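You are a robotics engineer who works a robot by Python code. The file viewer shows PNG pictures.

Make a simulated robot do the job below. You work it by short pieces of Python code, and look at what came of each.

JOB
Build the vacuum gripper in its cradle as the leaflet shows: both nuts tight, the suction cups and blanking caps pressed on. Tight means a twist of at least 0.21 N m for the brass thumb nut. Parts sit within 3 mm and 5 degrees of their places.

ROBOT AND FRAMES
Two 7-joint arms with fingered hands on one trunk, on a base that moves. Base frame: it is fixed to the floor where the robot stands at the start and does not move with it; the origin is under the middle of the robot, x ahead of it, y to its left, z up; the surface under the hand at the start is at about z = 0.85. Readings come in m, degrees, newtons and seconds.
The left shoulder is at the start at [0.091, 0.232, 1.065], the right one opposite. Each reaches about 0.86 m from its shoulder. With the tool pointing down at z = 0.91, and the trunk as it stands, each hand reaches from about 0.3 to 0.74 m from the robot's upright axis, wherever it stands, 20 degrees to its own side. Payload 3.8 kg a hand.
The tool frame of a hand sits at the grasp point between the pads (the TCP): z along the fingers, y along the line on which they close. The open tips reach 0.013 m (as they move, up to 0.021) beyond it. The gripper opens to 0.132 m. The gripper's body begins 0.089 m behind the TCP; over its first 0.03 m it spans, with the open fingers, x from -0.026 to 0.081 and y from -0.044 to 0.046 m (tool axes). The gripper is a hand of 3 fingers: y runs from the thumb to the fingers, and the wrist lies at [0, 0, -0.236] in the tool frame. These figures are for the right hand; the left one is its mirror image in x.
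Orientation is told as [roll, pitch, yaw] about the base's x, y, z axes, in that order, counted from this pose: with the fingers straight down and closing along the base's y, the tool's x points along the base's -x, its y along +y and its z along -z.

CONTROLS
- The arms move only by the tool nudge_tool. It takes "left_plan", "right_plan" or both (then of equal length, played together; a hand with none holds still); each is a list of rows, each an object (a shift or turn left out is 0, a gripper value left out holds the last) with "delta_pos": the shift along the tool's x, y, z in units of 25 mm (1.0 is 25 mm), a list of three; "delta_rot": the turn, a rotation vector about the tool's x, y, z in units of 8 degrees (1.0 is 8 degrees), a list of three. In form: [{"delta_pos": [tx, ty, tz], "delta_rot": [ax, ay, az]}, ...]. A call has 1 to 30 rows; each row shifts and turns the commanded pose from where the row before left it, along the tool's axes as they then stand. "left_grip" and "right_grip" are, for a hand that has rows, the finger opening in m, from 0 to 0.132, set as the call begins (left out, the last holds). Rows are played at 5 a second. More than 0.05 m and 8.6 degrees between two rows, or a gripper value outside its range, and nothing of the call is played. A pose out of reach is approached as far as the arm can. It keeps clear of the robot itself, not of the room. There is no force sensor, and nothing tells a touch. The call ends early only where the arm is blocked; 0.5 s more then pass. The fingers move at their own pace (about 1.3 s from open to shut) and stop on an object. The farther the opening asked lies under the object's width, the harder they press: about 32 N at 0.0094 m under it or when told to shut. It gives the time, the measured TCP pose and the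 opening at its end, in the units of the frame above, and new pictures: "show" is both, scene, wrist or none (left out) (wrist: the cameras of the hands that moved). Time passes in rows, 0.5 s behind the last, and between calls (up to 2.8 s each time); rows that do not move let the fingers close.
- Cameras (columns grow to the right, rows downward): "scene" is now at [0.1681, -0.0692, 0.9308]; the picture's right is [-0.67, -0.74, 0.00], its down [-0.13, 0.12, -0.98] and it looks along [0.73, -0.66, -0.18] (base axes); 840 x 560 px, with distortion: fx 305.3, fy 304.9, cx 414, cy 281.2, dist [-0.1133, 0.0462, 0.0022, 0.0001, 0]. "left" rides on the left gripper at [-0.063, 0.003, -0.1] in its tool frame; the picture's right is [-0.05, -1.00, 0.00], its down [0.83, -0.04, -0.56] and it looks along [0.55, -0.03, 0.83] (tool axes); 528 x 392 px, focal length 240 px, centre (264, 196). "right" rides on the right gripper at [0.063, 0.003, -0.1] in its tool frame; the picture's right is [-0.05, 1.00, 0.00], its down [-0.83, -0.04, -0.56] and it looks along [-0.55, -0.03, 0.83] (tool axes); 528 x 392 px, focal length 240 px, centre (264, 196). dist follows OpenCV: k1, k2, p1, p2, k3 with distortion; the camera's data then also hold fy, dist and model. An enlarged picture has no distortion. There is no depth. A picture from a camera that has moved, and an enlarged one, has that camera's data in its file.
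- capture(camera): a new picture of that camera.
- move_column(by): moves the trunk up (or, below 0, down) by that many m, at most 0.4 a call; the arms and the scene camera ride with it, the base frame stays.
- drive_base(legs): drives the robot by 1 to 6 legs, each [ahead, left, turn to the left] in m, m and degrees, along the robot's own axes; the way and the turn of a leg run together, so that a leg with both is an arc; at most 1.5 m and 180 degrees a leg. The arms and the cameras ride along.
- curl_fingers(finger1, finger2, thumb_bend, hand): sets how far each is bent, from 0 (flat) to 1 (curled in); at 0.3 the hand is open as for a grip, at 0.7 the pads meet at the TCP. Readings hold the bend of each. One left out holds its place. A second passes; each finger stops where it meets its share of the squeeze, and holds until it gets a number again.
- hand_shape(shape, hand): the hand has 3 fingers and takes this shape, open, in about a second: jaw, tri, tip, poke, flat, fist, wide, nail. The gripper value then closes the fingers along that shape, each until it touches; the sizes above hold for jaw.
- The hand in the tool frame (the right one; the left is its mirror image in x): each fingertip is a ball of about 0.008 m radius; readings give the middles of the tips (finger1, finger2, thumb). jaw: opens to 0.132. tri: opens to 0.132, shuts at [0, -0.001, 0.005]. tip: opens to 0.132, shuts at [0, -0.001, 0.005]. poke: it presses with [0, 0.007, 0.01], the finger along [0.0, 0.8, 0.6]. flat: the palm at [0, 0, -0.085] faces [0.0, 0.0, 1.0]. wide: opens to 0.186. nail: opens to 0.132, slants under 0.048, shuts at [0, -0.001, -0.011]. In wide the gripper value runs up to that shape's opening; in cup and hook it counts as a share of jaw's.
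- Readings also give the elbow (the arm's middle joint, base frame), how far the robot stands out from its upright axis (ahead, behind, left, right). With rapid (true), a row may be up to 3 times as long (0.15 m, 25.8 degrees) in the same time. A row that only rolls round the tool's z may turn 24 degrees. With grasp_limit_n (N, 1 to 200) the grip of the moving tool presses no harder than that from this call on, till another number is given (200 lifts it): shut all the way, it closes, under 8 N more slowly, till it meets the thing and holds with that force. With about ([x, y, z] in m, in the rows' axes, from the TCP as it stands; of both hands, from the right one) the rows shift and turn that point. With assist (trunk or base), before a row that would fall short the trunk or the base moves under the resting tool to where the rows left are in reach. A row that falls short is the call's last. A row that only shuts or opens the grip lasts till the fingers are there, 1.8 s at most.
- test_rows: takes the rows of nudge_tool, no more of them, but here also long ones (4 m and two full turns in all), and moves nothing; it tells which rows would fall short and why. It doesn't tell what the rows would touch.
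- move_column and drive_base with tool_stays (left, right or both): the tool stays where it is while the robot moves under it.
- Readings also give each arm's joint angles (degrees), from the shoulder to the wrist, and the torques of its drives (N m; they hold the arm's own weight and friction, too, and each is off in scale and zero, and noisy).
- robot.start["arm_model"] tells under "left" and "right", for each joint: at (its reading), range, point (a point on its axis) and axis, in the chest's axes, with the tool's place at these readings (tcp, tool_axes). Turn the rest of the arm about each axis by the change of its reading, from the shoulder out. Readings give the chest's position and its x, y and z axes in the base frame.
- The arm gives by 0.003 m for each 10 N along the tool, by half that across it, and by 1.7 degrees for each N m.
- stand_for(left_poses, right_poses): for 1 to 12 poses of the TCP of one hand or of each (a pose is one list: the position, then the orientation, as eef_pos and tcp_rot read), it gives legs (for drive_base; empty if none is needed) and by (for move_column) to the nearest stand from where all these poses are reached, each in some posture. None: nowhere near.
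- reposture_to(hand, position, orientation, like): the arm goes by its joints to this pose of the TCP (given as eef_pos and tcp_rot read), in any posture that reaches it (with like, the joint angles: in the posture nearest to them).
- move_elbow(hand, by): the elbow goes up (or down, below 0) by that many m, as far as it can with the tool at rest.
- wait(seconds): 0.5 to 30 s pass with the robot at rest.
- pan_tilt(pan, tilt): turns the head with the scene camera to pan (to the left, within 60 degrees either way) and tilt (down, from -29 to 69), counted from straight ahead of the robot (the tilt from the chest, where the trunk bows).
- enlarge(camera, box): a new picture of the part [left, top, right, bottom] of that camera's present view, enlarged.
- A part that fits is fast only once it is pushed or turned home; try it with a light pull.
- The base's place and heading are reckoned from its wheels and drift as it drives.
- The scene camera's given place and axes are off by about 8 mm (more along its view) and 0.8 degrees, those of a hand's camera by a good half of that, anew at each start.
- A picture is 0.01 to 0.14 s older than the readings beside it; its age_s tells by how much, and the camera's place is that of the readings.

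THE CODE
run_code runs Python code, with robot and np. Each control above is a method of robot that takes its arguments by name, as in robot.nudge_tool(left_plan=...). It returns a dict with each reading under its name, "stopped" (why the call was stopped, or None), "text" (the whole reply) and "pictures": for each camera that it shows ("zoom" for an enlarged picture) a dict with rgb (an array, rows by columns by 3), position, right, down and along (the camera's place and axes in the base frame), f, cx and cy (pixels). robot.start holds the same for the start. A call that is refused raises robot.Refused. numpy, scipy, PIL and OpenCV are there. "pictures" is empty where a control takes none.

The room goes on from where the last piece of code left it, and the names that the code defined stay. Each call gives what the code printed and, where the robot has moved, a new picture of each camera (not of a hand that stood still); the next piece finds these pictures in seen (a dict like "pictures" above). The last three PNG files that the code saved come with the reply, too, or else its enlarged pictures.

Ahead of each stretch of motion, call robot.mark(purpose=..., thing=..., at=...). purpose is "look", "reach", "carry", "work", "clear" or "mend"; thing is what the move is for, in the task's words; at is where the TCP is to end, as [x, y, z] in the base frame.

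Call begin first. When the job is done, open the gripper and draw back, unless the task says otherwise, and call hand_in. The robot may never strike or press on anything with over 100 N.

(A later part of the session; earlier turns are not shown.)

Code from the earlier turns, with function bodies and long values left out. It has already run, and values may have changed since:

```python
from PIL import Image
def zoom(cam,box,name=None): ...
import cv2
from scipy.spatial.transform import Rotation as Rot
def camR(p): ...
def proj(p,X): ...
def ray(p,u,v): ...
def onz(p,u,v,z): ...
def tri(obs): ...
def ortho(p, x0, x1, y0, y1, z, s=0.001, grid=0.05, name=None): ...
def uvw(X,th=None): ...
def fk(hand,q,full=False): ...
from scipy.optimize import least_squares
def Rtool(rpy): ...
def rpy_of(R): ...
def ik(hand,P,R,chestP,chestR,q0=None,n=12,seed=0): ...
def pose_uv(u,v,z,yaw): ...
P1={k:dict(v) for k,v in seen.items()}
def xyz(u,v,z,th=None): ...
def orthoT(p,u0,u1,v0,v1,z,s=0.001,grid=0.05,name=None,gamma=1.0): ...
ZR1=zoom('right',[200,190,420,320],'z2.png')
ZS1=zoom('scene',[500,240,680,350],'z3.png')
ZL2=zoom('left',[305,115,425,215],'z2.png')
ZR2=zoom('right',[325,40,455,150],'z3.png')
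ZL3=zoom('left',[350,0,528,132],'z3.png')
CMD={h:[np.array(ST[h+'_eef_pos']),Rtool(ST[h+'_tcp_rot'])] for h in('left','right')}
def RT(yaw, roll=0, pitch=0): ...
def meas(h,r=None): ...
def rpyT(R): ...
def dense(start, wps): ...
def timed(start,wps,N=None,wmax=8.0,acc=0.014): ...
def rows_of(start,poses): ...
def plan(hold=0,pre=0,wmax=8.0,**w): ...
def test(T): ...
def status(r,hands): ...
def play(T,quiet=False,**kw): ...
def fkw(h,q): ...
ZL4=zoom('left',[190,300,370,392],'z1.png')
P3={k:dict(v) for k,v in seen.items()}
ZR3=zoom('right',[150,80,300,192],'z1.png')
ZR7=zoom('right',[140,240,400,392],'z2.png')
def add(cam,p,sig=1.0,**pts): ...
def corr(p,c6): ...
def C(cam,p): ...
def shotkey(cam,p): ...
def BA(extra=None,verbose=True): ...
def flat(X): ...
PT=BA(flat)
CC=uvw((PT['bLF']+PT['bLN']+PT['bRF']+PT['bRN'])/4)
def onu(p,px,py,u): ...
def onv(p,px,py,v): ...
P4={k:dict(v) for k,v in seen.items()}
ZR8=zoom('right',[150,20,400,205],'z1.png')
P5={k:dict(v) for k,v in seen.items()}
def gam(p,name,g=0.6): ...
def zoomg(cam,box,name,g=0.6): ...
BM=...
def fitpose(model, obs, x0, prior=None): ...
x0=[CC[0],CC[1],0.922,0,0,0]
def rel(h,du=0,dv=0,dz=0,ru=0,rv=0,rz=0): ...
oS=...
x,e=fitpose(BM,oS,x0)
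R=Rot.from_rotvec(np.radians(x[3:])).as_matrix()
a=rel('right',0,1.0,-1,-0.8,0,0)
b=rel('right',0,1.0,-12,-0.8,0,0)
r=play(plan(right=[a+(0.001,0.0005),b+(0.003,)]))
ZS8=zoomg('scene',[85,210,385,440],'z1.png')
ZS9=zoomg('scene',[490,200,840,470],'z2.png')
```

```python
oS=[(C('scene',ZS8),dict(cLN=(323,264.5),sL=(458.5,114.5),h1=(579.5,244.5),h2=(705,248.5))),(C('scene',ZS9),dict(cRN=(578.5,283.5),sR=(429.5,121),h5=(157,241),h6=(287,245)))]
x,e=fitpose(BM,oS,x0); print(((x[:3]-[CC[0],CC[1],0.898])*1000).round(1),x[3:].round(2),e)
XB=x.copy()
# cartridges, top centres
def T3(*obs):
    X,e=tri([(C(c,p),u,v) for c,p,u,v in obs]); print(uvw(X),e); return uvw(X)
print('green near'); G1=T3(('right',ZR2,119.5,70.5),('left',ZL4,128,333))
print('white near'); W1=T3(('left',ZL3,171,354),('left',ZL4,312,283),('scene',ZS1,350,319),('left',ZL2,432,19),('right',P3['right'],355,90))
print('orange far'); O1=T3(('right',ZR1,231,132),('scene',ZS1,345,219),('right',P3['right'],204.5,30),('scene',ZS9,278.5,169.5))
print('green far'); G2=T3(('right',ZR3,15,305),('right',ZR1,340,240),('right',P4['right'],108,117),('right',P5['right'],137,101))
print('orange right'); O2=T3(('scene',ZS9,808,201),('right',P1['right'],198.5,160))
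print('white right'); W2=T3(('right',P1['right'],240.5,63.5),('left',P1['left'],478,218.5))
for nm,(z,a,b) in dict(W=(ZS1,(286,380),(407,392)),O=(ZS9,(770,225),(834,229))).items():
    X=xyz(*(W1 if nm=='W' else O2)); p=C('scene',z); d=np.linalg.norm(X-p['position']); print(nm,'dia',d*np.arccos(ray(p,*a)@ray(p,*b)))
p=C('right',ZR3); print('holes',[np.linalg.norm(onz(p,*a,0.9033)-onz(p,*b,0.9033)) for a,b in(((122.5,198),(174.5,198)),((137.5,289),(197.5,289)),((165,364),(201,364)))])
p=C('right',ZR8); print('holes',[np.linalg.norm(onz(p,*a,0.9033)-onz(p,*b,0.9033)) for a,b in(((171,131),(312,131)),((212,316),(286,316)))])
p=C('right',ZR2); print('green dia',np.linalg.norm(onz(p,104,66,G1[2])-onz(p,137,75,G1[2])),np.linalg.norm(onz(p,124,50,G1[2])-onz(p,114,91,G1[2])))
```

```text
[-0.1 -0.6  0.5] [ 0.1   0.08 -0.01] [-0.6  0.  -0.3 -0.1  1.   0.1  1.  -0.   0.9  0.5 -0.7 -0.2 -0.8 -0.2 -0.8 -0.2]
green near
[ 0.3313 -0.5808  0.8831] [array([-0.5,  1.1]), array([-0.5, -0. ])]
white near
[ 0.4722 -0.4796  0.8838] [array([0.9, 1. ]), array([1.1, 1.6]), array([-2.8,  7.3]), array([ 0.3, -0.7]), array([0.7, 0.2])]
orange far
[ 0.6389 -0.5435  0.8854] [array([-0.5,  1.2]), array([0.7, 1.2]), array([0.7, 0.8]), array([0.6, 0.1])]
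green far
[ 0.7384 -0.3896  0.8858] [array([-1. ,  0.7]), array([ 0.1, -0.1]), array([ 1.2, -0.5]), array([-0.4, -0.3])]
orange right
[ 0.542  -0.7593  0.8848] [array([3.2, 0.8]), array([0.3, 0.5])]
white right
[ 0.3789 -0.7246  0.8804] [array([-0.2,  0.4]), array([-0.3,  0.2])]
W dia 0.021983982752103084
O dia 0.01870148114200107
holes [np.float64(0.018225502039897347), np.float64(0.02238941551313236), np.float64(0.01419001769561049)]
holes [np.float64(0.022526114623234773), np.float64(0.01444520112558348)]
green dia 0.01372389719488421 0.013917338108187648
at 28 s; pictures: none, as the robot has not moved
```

```python
cP=np.array(r['chest position']); cR=np.array(r['chest axes']).T
qn=np.array(r['right_joint angles'])
print('robot',uvw([*r['robot x, y, heading'][:2],0]),'shoulder',uvw(fkw('right',qn)[2][1]),uvw(fkw('left',np.array(r['left_joint angles']))[2][1]))
q=qn.copy();q[3]=144;pts=fk('right',q,True)[2];print('min dist',np.linalg.norm(pts[5]-pts[1]))
for nm,X in dict(G1=G1,G2=G2,W1=W1,W2=W2,O1=O1,O2=O2).items():
    for yaw in(90,):
        for z in(0.882,0.94):
            e,q=ik('right',xyz(X[0],X[1],z),RT(yaw),cP,cR,q0=qn)[0]; print(nm,yaw,z,round(e,2),q.round(0),uvw(fkw('right',q)[2][3]).round(2))
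    T={'right':[(xyz(CC[0],CC[1],0.96),RT(90)),(xyz(X[0],X[1],0.96),RT(90)),(xyz(X[0],X[1],0.882),RT(90))]}
    print(robot.test_rows(right_plan=rows_of(CMD['right'],T['right']))['text'].split('\n')[0])
```

```text
robot [ 0.0081 -0.4203  0.    ] shoulder [ 0.1745 -0.6076  1.0626] [ 0.0202 -0.1691  1.0622]
min dist 0.2490138883020039
G1 90 0.882 6.14 [ 170.  104. -132.  144.  -67.   82.   83.] [ 0.35 -0.86  1.17]
G1 90 0.94 4.42 [ 170.  107. -114.  144.  -56.   93.   86.] [ 0.34 -0.87  1.17]
right hand would fall short: row 2, 3 (row 2: joint 4, 6 at its end (1 is at the shoulder); short by 0.082 m and 0.0 degrees; the last pose is in reach with the trunk moved by -0.15 m; with assist the robot looks for a place from which the rows are in reach)
G2 90 0.882 0.0 [125.  43. -92.  37. -73.  90.  40.] [ 0.49 -0.56  1.11]
G2 90 0.94 0.0 [130.  40. -93.  29. -71.  96.  36.] [ 0.48 -0.54  1.13]
every row is in reach
W1 90 0.882 0.0 [120.  84. -79. 127. -76.  85.  90.] [ 0.44 -0.78  1.14]
W1 90 0.94 0.0 [128.  84. -77. 124. -69.  91.  88.] [ 0.43 -0.78  1.16]
every row is in reach
W2 90 0.882 0.39 [ 160.  147. -113.  144.  -82.  110.   52.] [ 0.19 -0.93  1.01]
W2 90 0.94 0.0 [111. 144. -69. 141. -61.  90.  44.] [ 0.15 -0.91  1.16]
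right hand would fall short: row 3 (row 3: joint 2, 4 at its end (1 is at the shoulder); short by 0.01 m and 0.0 degrees; another posture of the arm reaches the last pose; with assist the robot looks for a place from which the rows are in reach)
O1 90 0.882 0.0 [119.  82. -85.  93. -77.  87.  55.] [ 0.45 -0.77  1.13]
O1 90 0.94 0.0 [127.  82. -86.  90. -74.  93.  54.] [ 0.44 -0.77  1.15]
every row is in reach
O2 90 0.882 0.0 [ 89. 122. -67. 111. -70.  79.  33.] [ 0.28 -0.89  1.17]
O2 90 0.94 0.0 [ 94. 122. -61. 107. -68.  90.  32.] [ 0.28 -0.9   1.17]
every row is in reach
at 28 s; pictures: scene
```

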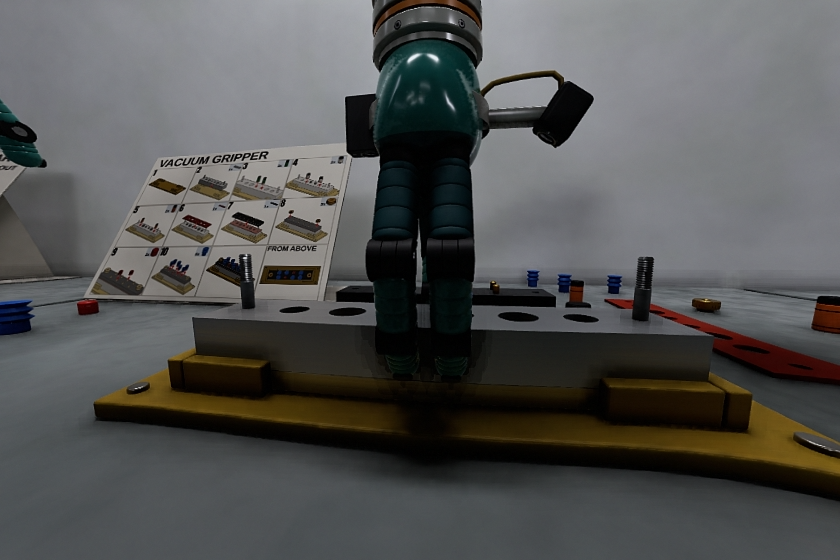

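```python
def status(r,hands):
    for h in hands:
        P,R=meas(h,r); 
        print(h,'t',r['t'],'uvz',uvw(P),'rpy',rpyT(R).round(1),'| meas-cmd mm',((uvw(P)-uvw(CMD[h][0]))*1000).round(1),'deg',np.degrees(Rot.from_matrix(CMD[h][1].T@R).as_rotvec()).round(1),'gap',r[h+'_finger_gap'])
        print('   q',r[h+'_joint angles'],'tq',r[h+'_joint torques'],'\n   tips',r[h+'_fingertips'],'bend',r[h+'_bend'])
    ex={k:v for k,v in r.items() if k not in robot.start and k!='pictures' and 'allow a turn' not in k}
    if r['stopped'] or ex: print('!!',r['stopped'],ex)
def go(T,**kw):
    rt=robot.test_rows(**{h+'_plan':rows_of(CMD[h],t) for h,t in T.items()},**({'rapid':True} if kw.get('rapid') else {}))
    assert 'every row is in reach' in rt['text'], rt['text']
    return play(T,**kw)
def hold(h,n=1): return {h:[tuple(CMD[h])]*n}
robot.mark(purpose='clear',thing='vacuum gripper body',at=list(CMD['right'][0]))
r=play(hold('right'),right_grip=0.072,quiet=True)
pre=xyz(G2[0]+0.0025,G2[1],0.925)
robot.mark(purpose='reach',thing='green cartridge',at=list(pre))
T=plan(right=[(xyz(CC[0],CC[1],0.95),RT(90),0.025,0.025),(xyz(G2[0]-0.02,G2[1],0.95),RT(90),0.04,0.03),(pre,RT(90),0.025)])
r=go(T)
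ZG=zoomg('right',[180,60,350,186],'z1.png',0.7)
```

```text
right t 33.4 uvz [ 0.7405 -0.3893  0.9253] rpy [ 0.   0.1 90.2] | meas-cmd mm [-0.4  0.3  0.3] deg [ 0.   0.1 -0.2] gap 0.0732
   q [127.7, 39.8, -89.8, 28.0, -74.5, 96.0, 35.1] tq [19.61, 4.74, 2.56, -1.26, -0.08, 0.03, 0.1] 
   tips [[0.0125, 0.0445, 0.0048], [-0.0122, 0.043, 0.0054], [0.0003, -0.0451, 0.0034]] bend [0.48, 0.48, 0.48]
at 33 s; pictures: scene, right, z1.png
```

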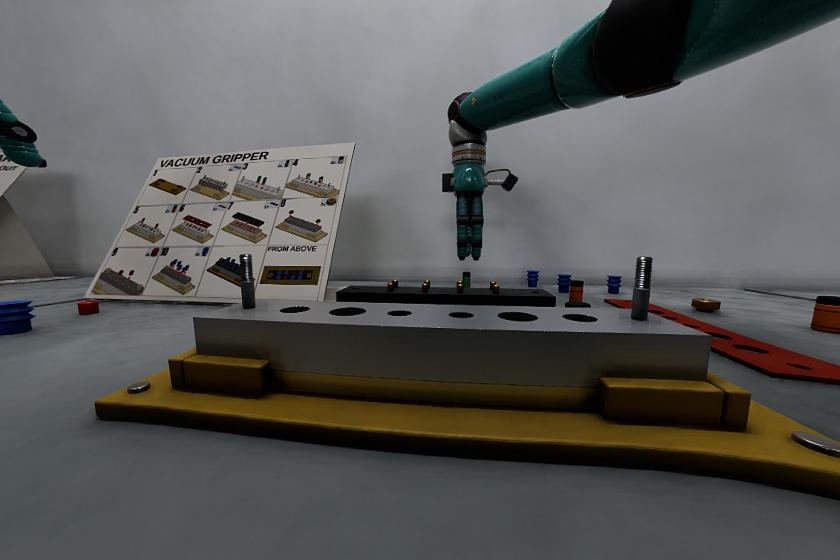

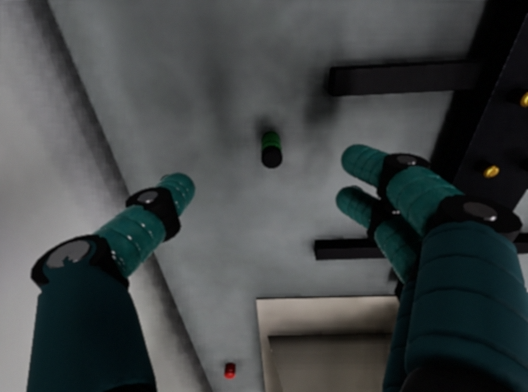

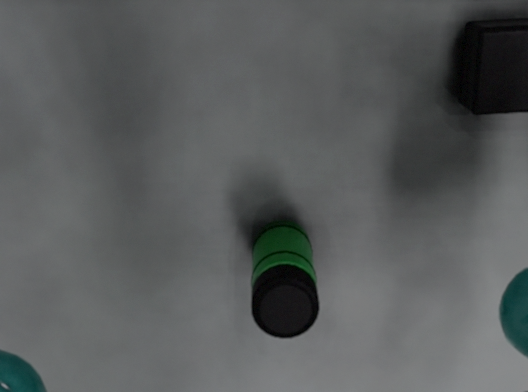

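```python
P6={k:dict(v) for k,v in seen.items()}
ZS11=zoomg('scene',[425,225,515,300],'z1.png')
ZS12=zoomg('scene',[320,285,500,360],'z2.png')
ZC=zoomg('right',[170,290,310,392],'z3.png')
P,R=meas('right'); print([proj(C('scene',ZS11),P+R@np.array(t)).round(1) for t in r['right_fingertips']],proj(C('scene',ZS11),xyz(*G2)),proj(C('right',ZG),xyz(*G2)))
print([proj(C('right',seen['right']),P+R@np.array(t)).round(1) for t in r['right_fingertips']])
```

```text
[array([460.7, 218.7]), array([346.5, 221. ]), array([387.5, 199.2])] [392.452  356.2648] [282.8851 300.9178]
[array([362.4, 158.9]), array([351. , 201.8]), array([178.5, 190.7])]
at 33 s; pictures: z1.png, z2.png, z3.png
```

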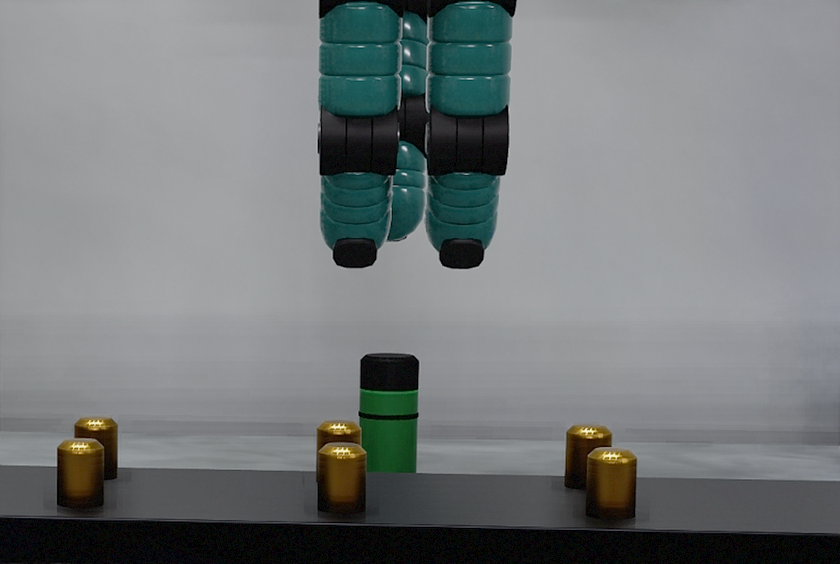

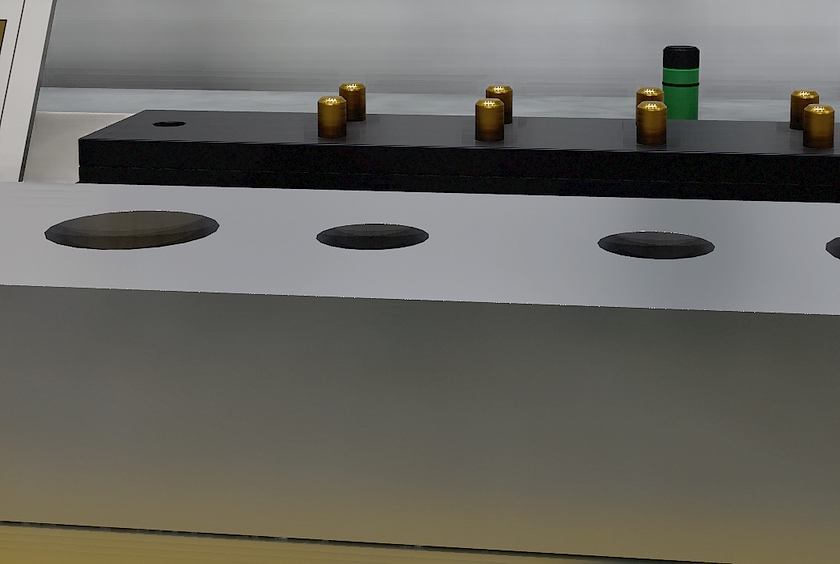

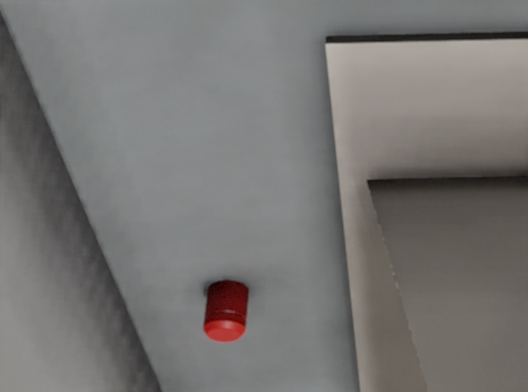

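```python
print('cap2',uvw(onz(C('right',ZC),225.5,330,0.863)),uvw(onz(C('right',ZR7),61,222,0.863)))
b=rel('right',-0.2,1.6,-41.5)
robot.mark(purpose='reach',thing='green cartridge',at=list(b[0]))
r=go(plan(right=[rel('right',-0.2,1.6,-15)+(0.012,0.005),b+(0.01,)]),right_grip=0.026)
ZG=zoomg('right',[180,110,350,236],'z1.png',0.7)
ZS11=zoomg('scene',[425,240,515,300],'z2.png')
```

```text
cap2 [ 0.8162 -0.0094  0.863 ] [ 0.8179 -0.0159  0.863 ]
right t 34.8 uvz [ 0.7415 -0.3883  0.8821] rpy [ 0.   0.1 90.1] | meas-cmd mm [ 0.8 -0.3 -1.4] deg [ 0.   0.1 -0.1] gap 0.0246
   q [124.0, 41.4, -89.7, 33.7, -74.9, 91.4, 38.1] tq [18.91, 5.0, 3.21, -1.39, -0.02, 0.14, 0.03] 
   tips [[0.0117, 0.0184, 0.0033], [-0.0124, 0.0192, 0.0045], [-0.0002, -0.0187, 0.003]] bend [0.64, 0.64, 0.63]
at 35 s; pictures: scene, right, z1.png, z2.png
```

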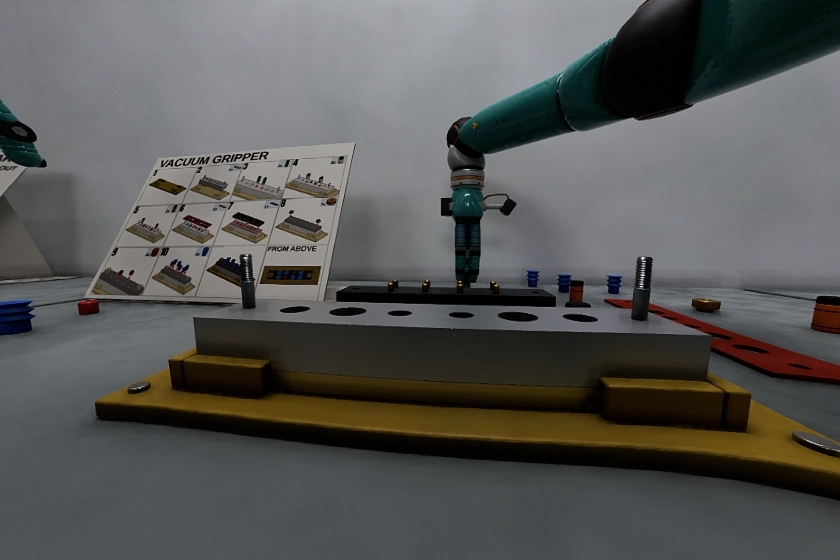

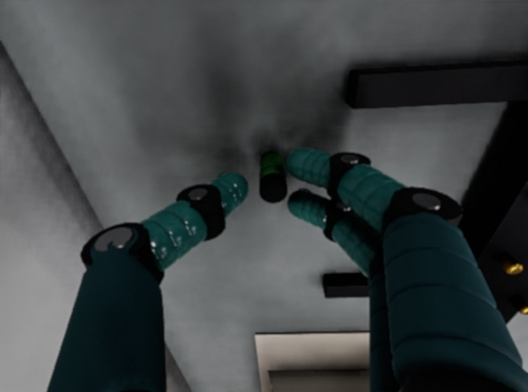

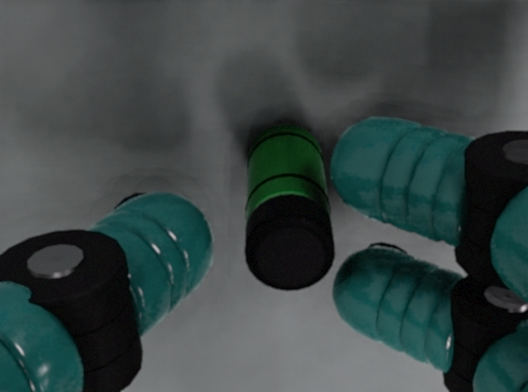

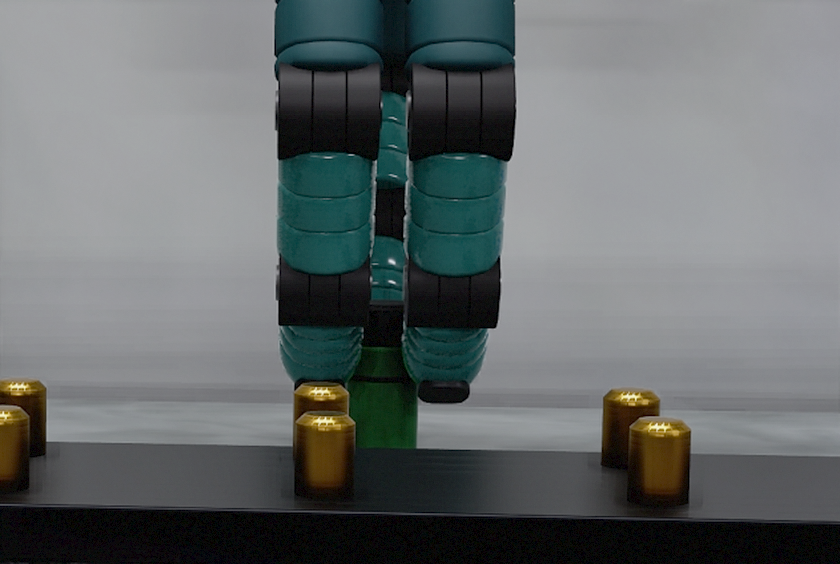

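```python
BT=np.array([CC[0]-0.0001,CC[1]-0.0006,0.8985])
def bore(k): return BT+np.array(BM[k])
robot.mark(purpose='reach',thing='green cartridge',at=list(CMD['right'][0]))
r=play(hold('right'),right_grip=0.0,grasp_limit_n=7)
ZG1=zoomg('right',[180,110,350,236],'z1.png',0.7)
H=bore('h3'); P=uvw(CMD['right'][0])
tg=xyz(H[0]+0.0025,H[1],0.936)
robot.mark(purpose='carry',thing='green cartridge',at=list(tg))
T=plan(right=[(xyz(P[0],P[1],0.955),RT(90),0.02,0.03),(xyz(H[0]+0.0025,H[1],0.955),RT(90),0.04,0.015),(tg,RT(90),0.01)])
r=go(T,grasp_limit_n=14)
ZG2=zoomg('right',[180,110,350,236],'z2.png',0.7)
ZS13=zoomg('scene',[340,240,470,330],'z3.png')
```

```text
right t 36.1 uvz [ 0.7415 -0.3883  0.8825] rpy [ 0.   0.  90.1] | meas-cmd mm [ 0.8 -0.3 -1. ] deg [ 0.   0.  -0.1] gap 0.0051
   q [124.1, 41.4, -89.7, 33.7, -74.9, 91.4, 38.1] tq [18.69, 4.3, 3.13, -1.43, -0.02, 0.06, 0.05] 
   tips [[0.0117, 0.0105, 0.0047], [-0.0119, 0.0104, 0.0041], [0.0, -0.0111, 0.0039]] bend [0.69, 0.68, 0.69]
right t 39.8 uvz [ 0.3654 -0.3348  0.9371] rpy [ 0.   0.  90.1] | meas-cmd mm [-0.9  0.4  1.1] deg [ 0.   0.  -0.1] gap 0.0
   q [142.6, 55.5, -85.7, 122.5, -64.5, 80.6, 113.9] tq [11.84, 2.91, 4.86, -2.38, -0.01, 0.1, 0.01] 
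   tips [[0.0122, 0.002, 0.0028], [-0.0123, 0.013, 0.0059], [0.0003, -0.0062, 0.0028]] bend [0.73, 0.67, 0.71]
at 40 s; pictures: scene, right, z1.png, z2.png, z3.png
```

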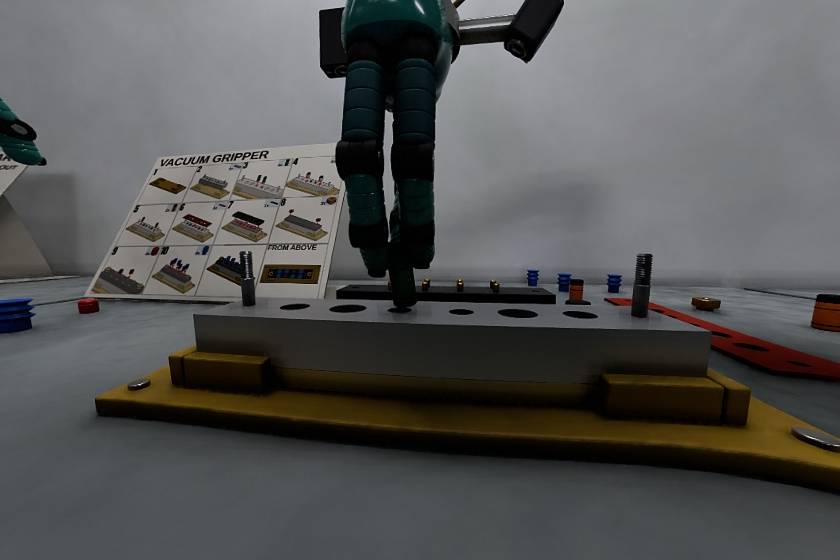

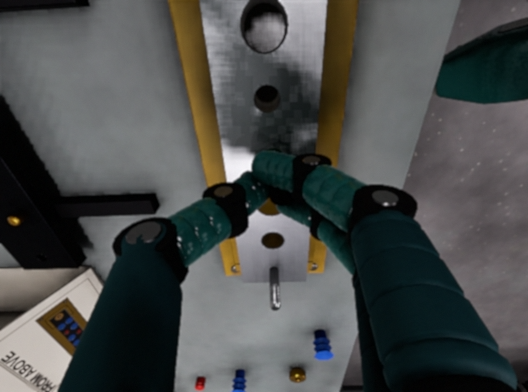

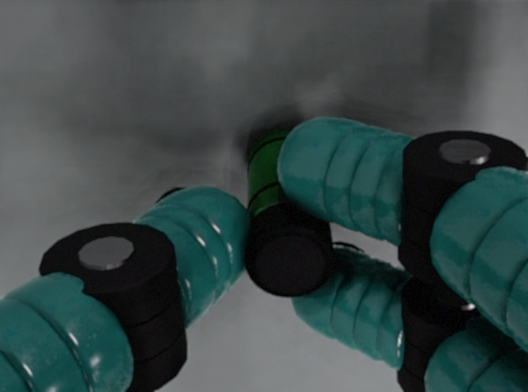

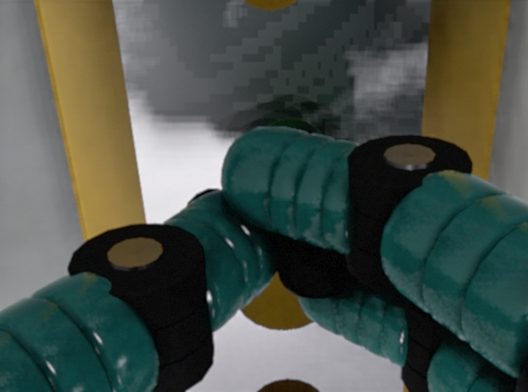

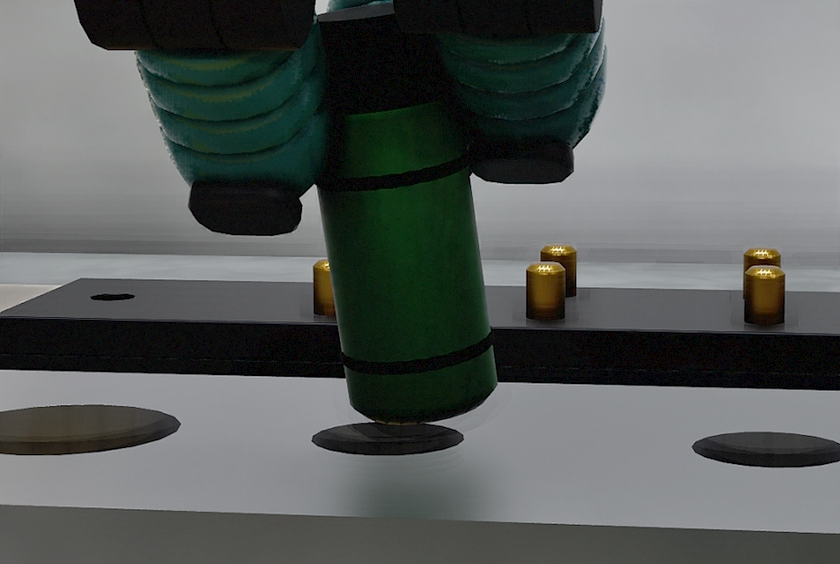

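```python
pl=robot.capture(camera='left')['pictures']['left']
c=proj(C('left',pl),xyz(H[0],H[1],0.915)); print(c)
ZL7=zoomg('left',[c[0]-36,c[1]-27,c[0]+36,c[1]+27],'z1.png',0.6)
Image.fromarray(cv2.resize(((ZL7['rgb']/255.)**0.6*255).astype('uint8'),None,fx=2,fy=2,interpolation=cv2.INTER_CUBIC)).save('z1.png')
ZS14=zoomg('scene',[340,205,470,295],'z2.png',0.45)
gam(ZG2,'z3.png',0.4)
```

```text
[250.1465 334.2962]
at 40 s; pictures: z1.png, z2.png, z3.png
```

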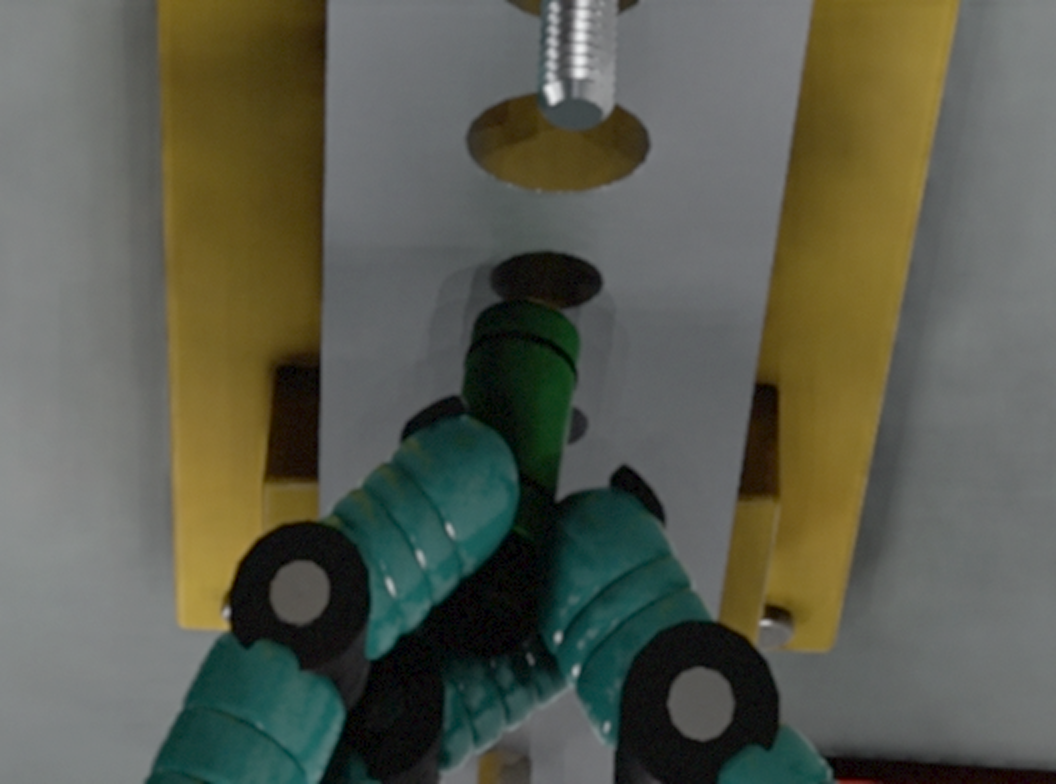

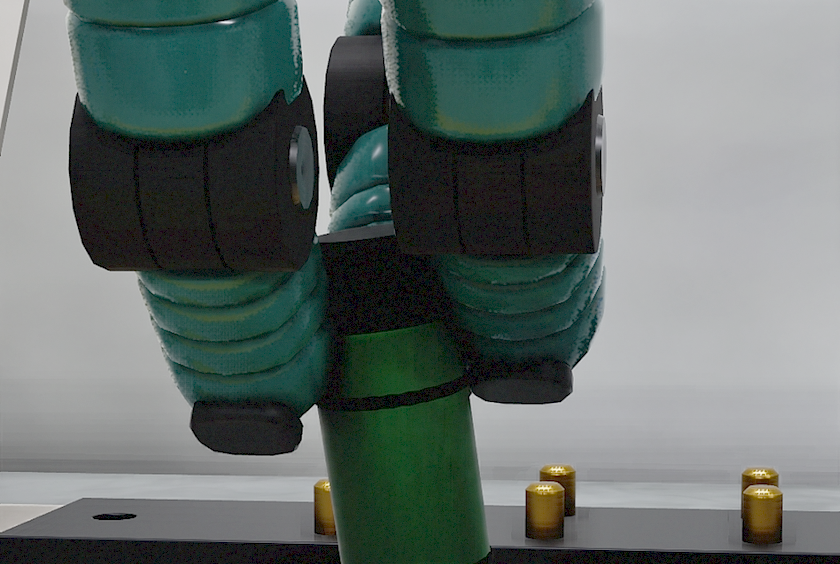

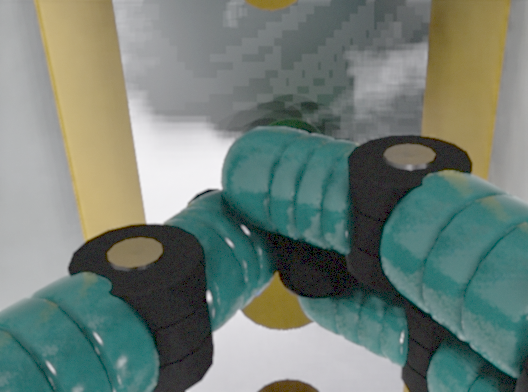

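```python
def anchor(cam,p,X,uv):
    # shift the camera sideways so that known point X (bench coords) falls on pixel uv
    q=C(cam,p); Xw=xyz(*X); d=ray(q,*uv); e=Xw-q['position']; sh=e-d*(e@d); q['position']=q['position']+sh
    print('anchor',cam,(uvw(sh)*1000).round(1)); return q
def fitcyl(obs,r,H,ends=None,rend=None):
    # axis through (H+[a,b,0]) with slopes (su,sv); ends: silhouette points of the lower rim
    def ax(x): return xyz(H[0]+x[0],H[1]+x[1],H[2]), xyz(x[2],x[3],1)/np.linalg.norm([x[2],x[3],1])
    def f(x):
        A,a=ax(x); res=[]
        for p,pts in obs:
            for uv in pts:
                d=ray(p,*uv); n=np.cross(d,a); n/=np.linalg.norm(n); res.append((abs((p['position']-A)@n)-r)*1000)
        return np.array(res)
    o=least_squares(f,np.zeros(4),x_scale=[.001,.001,.03,.03]); A,a=ax(o.x); s=0
    if ends:
        e1=np.cross(a,[1,0,0]);e1/=np.linalg.norm(e1);e2=np.cross(a,e1);t=np.linspace(0,2*np.pi,360)[:,None]; ss=[]
        for p,uv in ends:
            dirn=proj(p,A-a*0.005)-proj(p,A+a*0.005); dirn/=np.linalg.norm(dirn)
            g=lambda s:(proj(p,A+a*s[0]+(rend or r)*(np.cos(t)*e1+np.sin(t)*e2))@dirn).max()-np.array(uv)@dirn
            ss.append(least_squares(g,[0.0],x_scale=0.001).x[0])
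        print('end heights',(np.array(ss)*1000).round(1)); s=ss[0]
    B=uvw(A+a*s); au=uvw(a)
    print('bottom - target mm',((B-H)*1000).round(2),'lean to +u,+v deg',np.degrees(np.arctan(o.x[2:])).round(1),'res',o.fun.round(2))
    return B,au
ps=anchor('scene',ZS13,H,(388,438.5)); pl=anchor('left',ZL7,H,(546.5/2,280/2))
B,a=fitcyl([(ps,[(319,195),(340,335),(349,400),(472,180),(490,325),(497,380)]),(pl,np.array([(467,362),(463,385),(579,355),(570,410),(556,490)])/2)],0.007,H,[(ps,(430,422)),(pl,(527/2,300/2))],0.0062)
```

```text
anchor scene [-0.  -0.  -0.1]
anchor left [-1.4  0.9 -1.9]
end heights [4.2 4.6]
bottom - target mm [-1.82 -3.84  4.15] lean to +u,+v deg [-8.1  5.9] res [-0.02 -0.07 -0.02 -0.04 -0.05 -0.04 -0.21 -0.31 -0.26 -0.16 -0.12]
at 40 s; pictures: none, as the robot has not moved
```

```python
def upright(h,B,a,target,frac=1.0):
    # hand pose that puts the part's foot B (axis a) upright at target; bench coords
    P,R=CMD[h]; aw=xyz(*a); ax_=np.cross(aw,[0,0,1]); ang=np.arcsin(np.linalg.norm(ax_))*frac
    Q=Rot.from_rotvec(ax_/max(np.linalg.norm(ax_),1e-9)*ang).as_matrix()
    return xyz(*target)+Q@(P-xyz(*B)), Q@R
b=upright('right',B,a,H+[0,0,0.002])
robot.mark(purpose='carry',thing='green cartridge',at=list(b[0]))
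r=go(plan(wmax=3,right=[b+(0.003,)]))
def big(p,name,g=0.6,k=2): Image.fromarray(cv2.resize(((p['rgb']/255.)**g*255).astype('uint8'),None,fx=k,fy=k,interpolation=cv2.INTER_CUBIC)).save(name)
def lookat(cam,X,w,name,g=0.6):
    p=robot.capture(camera=cam)['pictures'][cam]; c=proj(C(cam,p),xyz(*X)); W,Hh=(840,560) if cam=='scene' else (528,392); h=w*Hh/W
    l=np.clip(c[0]-w/2,0,W-w); t=np.clip(c[1]-h/2,0,Hh-h)
    z=zoom(cam,[round(l),round(t),round(l+w),round(t+h)])
    if name: gam(z,name,g) if cam=='scene' else big(z,name,g)
    return z
Za=lookat('scene',H+[0,0,0.012],130,'z1.png',0.5); Zb=lookat('left',H+[0,0,0.012],72,'z2.png',0.5)
```

```text
right t 41.8 uvz [ 0.3733 -0.3345  0.9325] rpy [ 8.2 -5.9 89.7] | meas-cmd mm [ 0.5  0.2 -0.6] deg [-0.1 -0.1 -0.1] gap 0.0
   q [136.8, 61.2, -84.4, 121.6, -61.7, 75.3, 106.2] tq [12.49, 1.94, 5.28, -2.01, 0.09, 0.06, 0.08] 
   tips [[0.0122, 0.002, 0.0028], [-0.0123, 0.013, 0.0059], [0.0003, -0.0062, 0.0028]] bend [0.73, 0.67, 0.71]
at 42 s; pictures: scene, right, z1.png, z2.png
```

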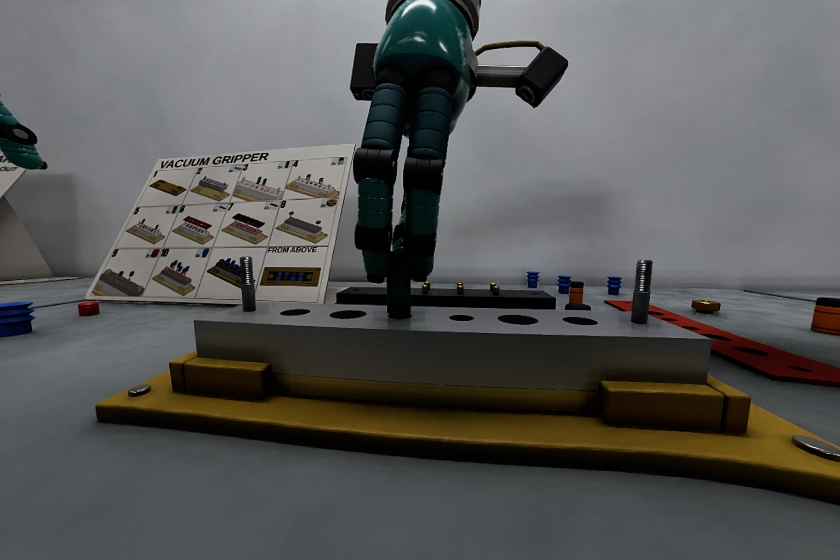

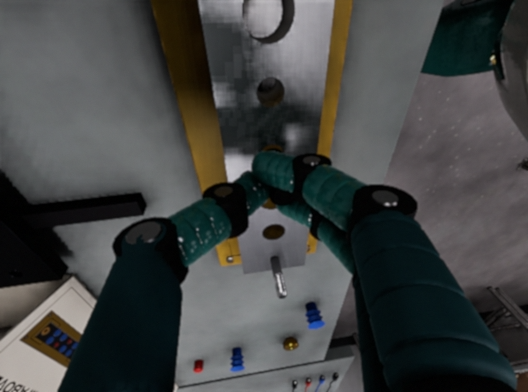

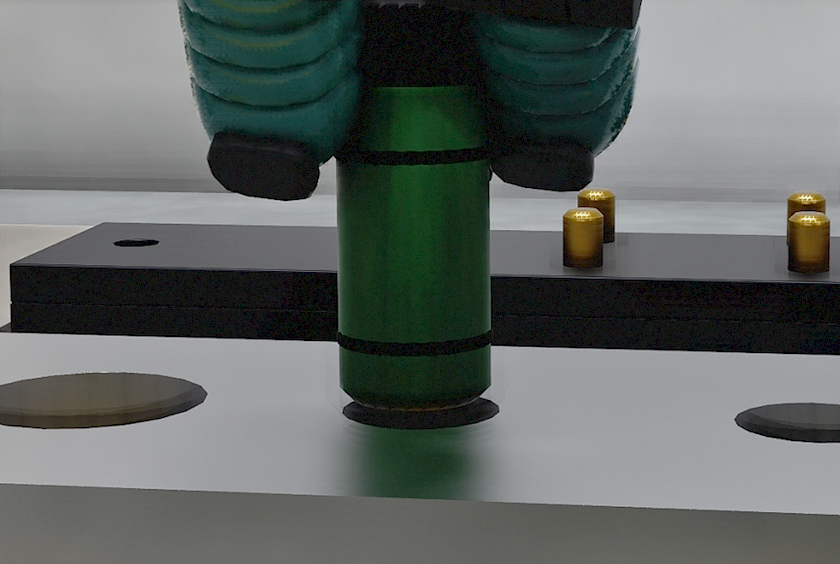

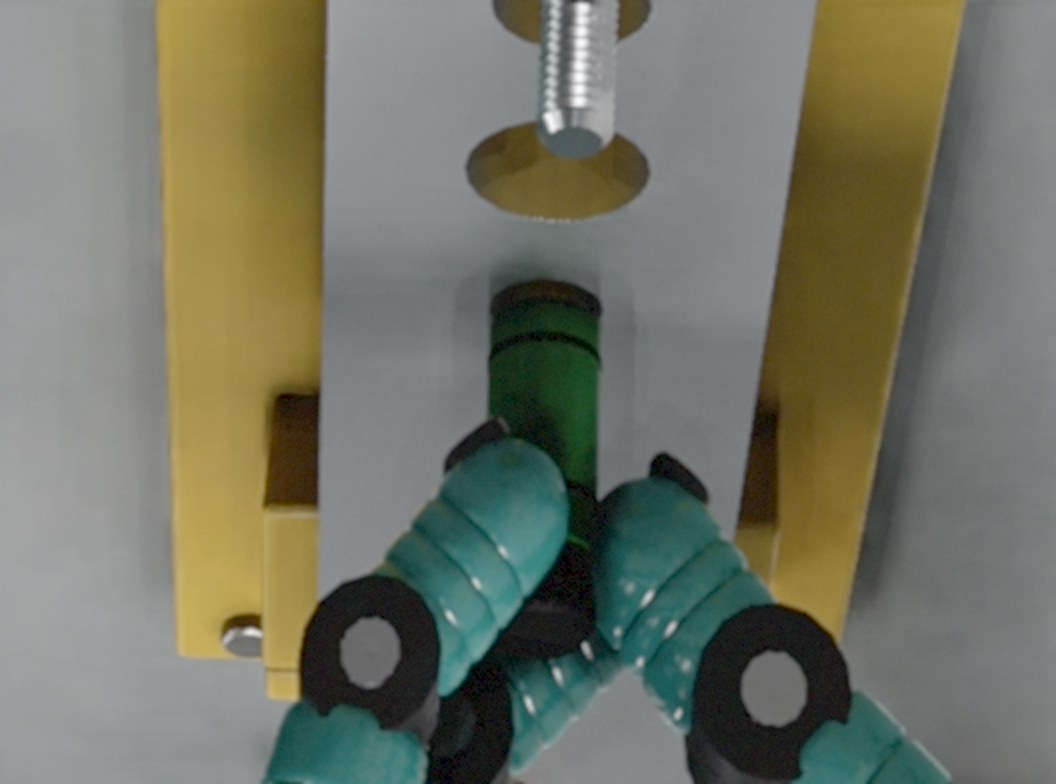

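```python
b=rel('right',0,-0.4,-16)
robot.mark(purpose='work',thing='green cartridge',at=list(b[0]))
r=go(plan(right=[rel('right',0,-0.4,-3)+(0.0012,0.0005),b+(0.003,)]))
Za=lookat('scene',H+[0,0,0.012],130,'z1.png',0.5)
```

```text
right t 43.6 uvz [ 0.3711 -0.3352  0.9175] rpy [ 8.2 -5.9 89.7] | meas-cmd mm [-1.7 -0.1  0.4] deg [-0.1 -0.1 -0.1] gap 0.0
   q [135.3, 60.9, -85.3, 122.7, -63.9, 73.8, 106.9] tq [12.18, 1.98, 5.02, -1.88, 0.03, -0.07, 0.04] 
   tips [[0.0122, 0.002, 0.0028], [-0.0123, 0.013, 0.0059], [0.0003, -0.0062, 0.0028]] bend [0.73, 0.67, 0.71]
at 44 s; pictures: scene, right, z1.png
```

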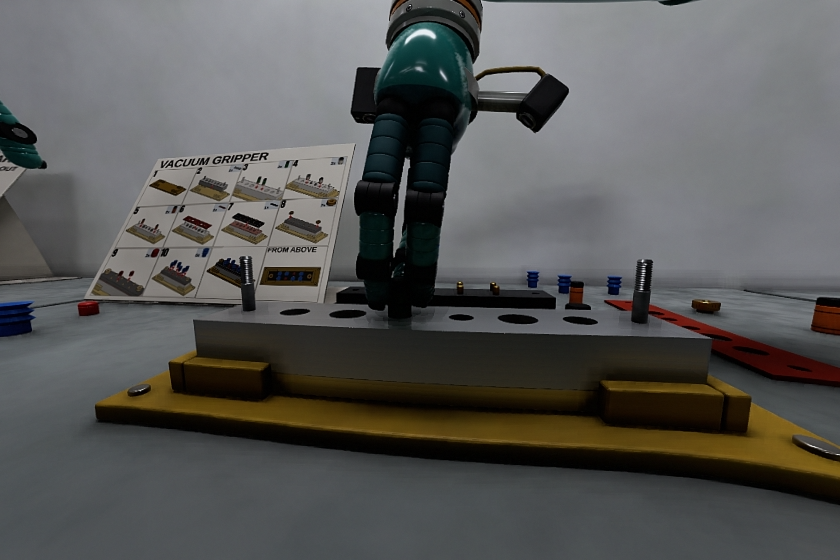

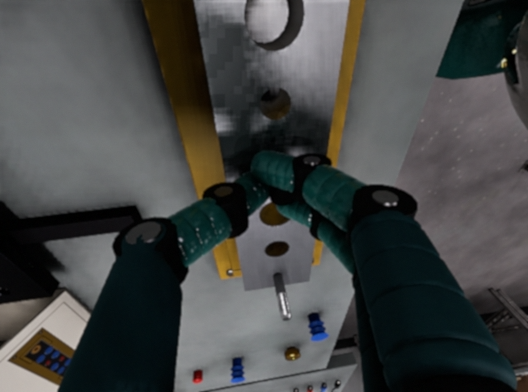

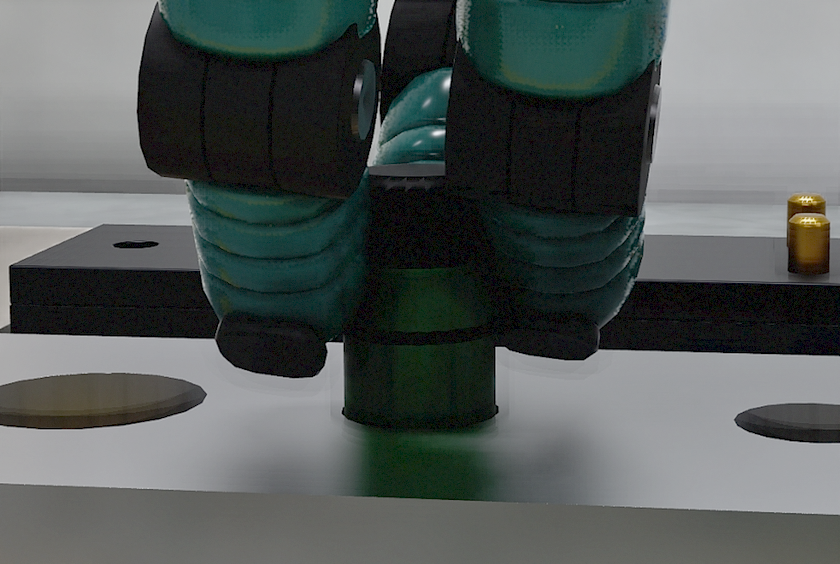

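```python
tg=xyz(H[0]-0.004,H[1]+0.0005,0.942)
robot.mark(purpose='clear',thing='green cartridge',at=list(tg))
r=go(plan(pre=2,right=[rel('right',0,0,10)+(0.01,0.005),(tg,RT(90),0.012)]),right_grip=0.03)
Za=lookat('scene',H+[0,0,0.012],130,'z1.png',0.5)
```

```text
right t 46.0 uvz [ 0.3582 -0.3341  0.9415] rpy [-0.1  0.  90.2] | meas-cmd mm [-1.6  0.6 -0.5] deg [ 0.1 -0.  -0.2] gap 0.0303
   q [142.9, 54.9, -85.4, 123.1, -64.1, 80.4, 115.1] tq [12.43, 2.19, 5.1, -2.86, 0.09, 0.2, 0.0] 
   tips [[0.0122, 0.0231, 0.0051], [-0.0121, 0.0229, 0.0051], [-0.0003, -0.0242, 0.0034]] bend [0.61, 0.61, 0.61]
at 46 s; pictures: scene, right, z1.png
```

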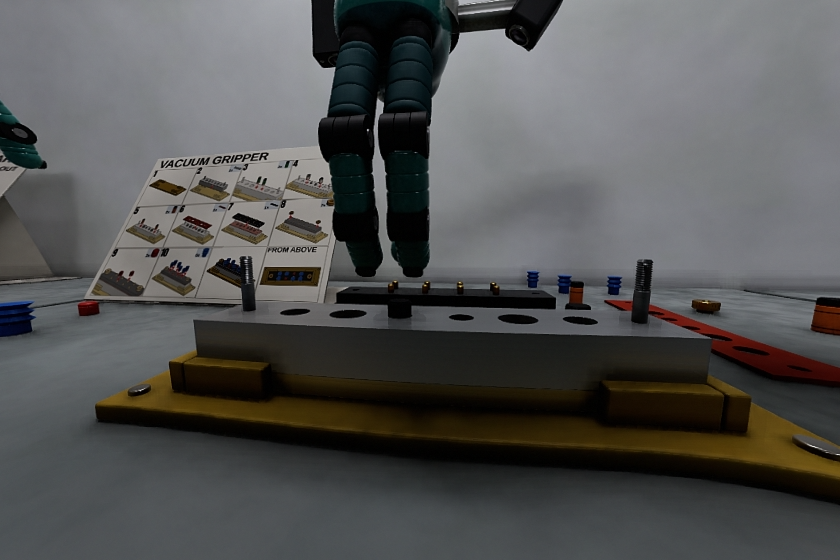

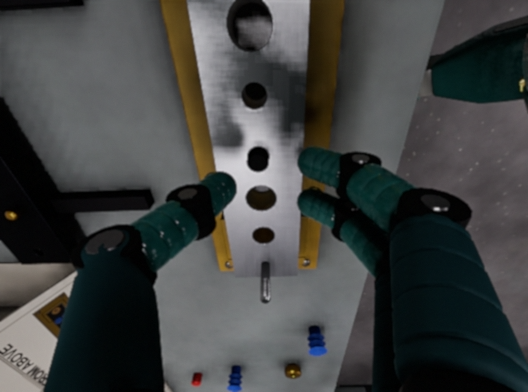

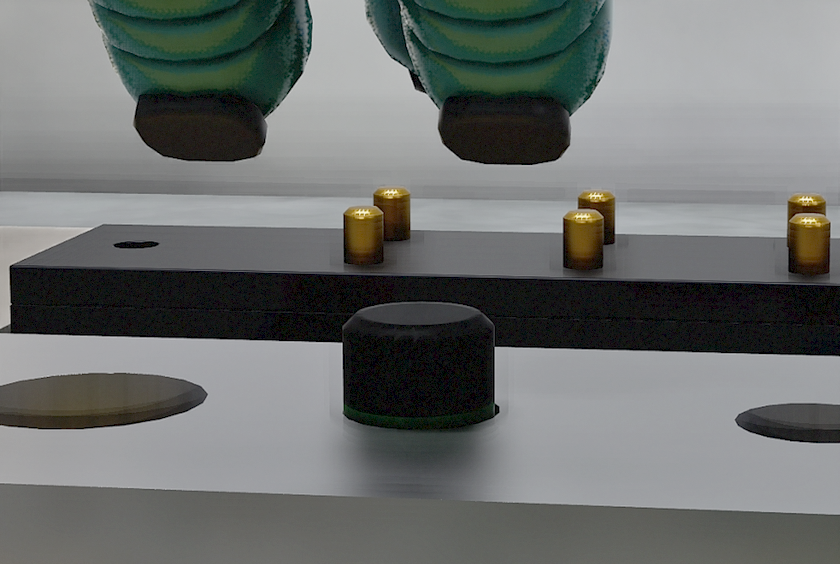

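```python
def force(h,r1,r0):
    cR_=np.array(r1['chest axes']).T
    P,T_,pts,axs=fk(h,np.array(r1[h+'_joint angles']),True)
    J=np.array([np.cross(a,P-p) for a,p in zip(axs,pts)])
    dt=np.array(r1[h+'_joint torques'])-np.array(r0[h+'_joint torques']); w=1/np.array([.5,.5,.3,.3,.12,.12,.08])
    F=np.linalg.lstsq(J*w[:,None],dt*w,rcond=None)[0]
    return uvw(cR_@F).round(1)   # force the hand puts on the world
P,R=meas('right'); ps=C('scene',Za)
print('nail bottom below TCP',uvw(P)[2]-onu(ps,505,163,uvw(P)[0]-0.027)[2],'top',onu(ps,419,313,H[0])[2]-onu(ps,421,411,H[0])[2])
r0=r
tg=xyz(H[0]-0.009,H[1]+0.0005,0.8985+0.005+0.0135-0.003)
robot.mark(purpose='work',thing='green cartridge',at=list(tg))
r=go(plan(right=[(xyz(H[0]-0.009,H[1]+0.0005,0.926),RT(90),0.006,0.003),(tg,RT(90),0.003)]),right_grip=0.0,grasp_limit_n=200)
print(force('right',r,r0))
Za=lookat('scene',H+[0,0,0.012],130,'z1.png',0.5)
```

```text
nail bottom below TCP 0.015954472342048165 top 0.009181146668439166
right t 48.1 uvz [ 0.3547 -0.3346  0.916 ] rpy [-0.2 -0.1 90.2] | meas-cmd mm [-0.1  0.1  2. ] deg [ 0.2 -0.1 -0.2] gap 0.0
   q [140.7, 53.8, -87.0, 125.3, -67.8, 77.9, 117.5] tq [11.25, 2.2, 3.8, -1.97, -0.36, 0.18, 0.08] 
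   tips [[0.0112, -0.0018, 0.0027], [-0.0124, -0.0009, 0.0033], [0.0003, 0.0, -0.0001]] bend [0.74, 0.74, 0.75]
[ 1.3  0.6 -5.4]
at 49 s; pictures: scene, right, z1.png
```

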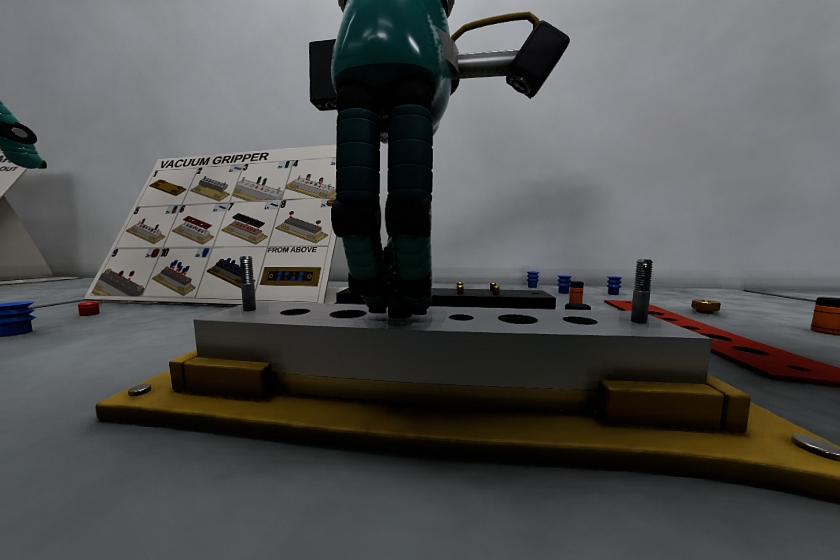

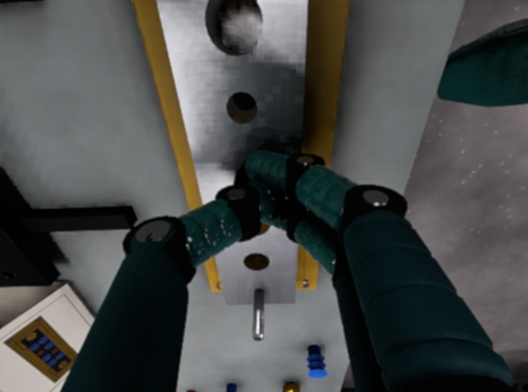

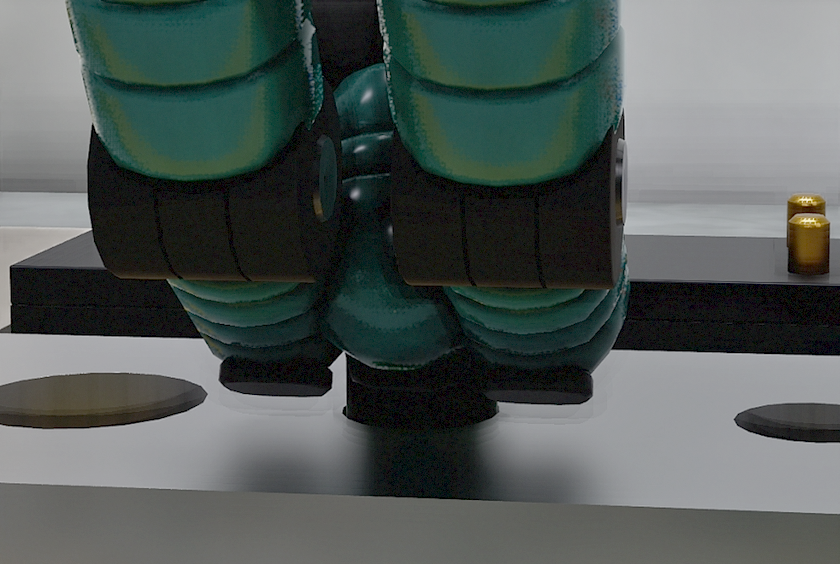

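```python
Za=lookat('scene',H+[0,0,0.004],70,'z1.png',0.35); Zb=lookat('left',H+[0,0,0.008],72,'z2.png',0.5)
gam(zoom('scene',[150,195,245,258]),'z3.png',0.6)
```

```text
at 52 s; pictures: z1.png, z2.png, z3.png
```

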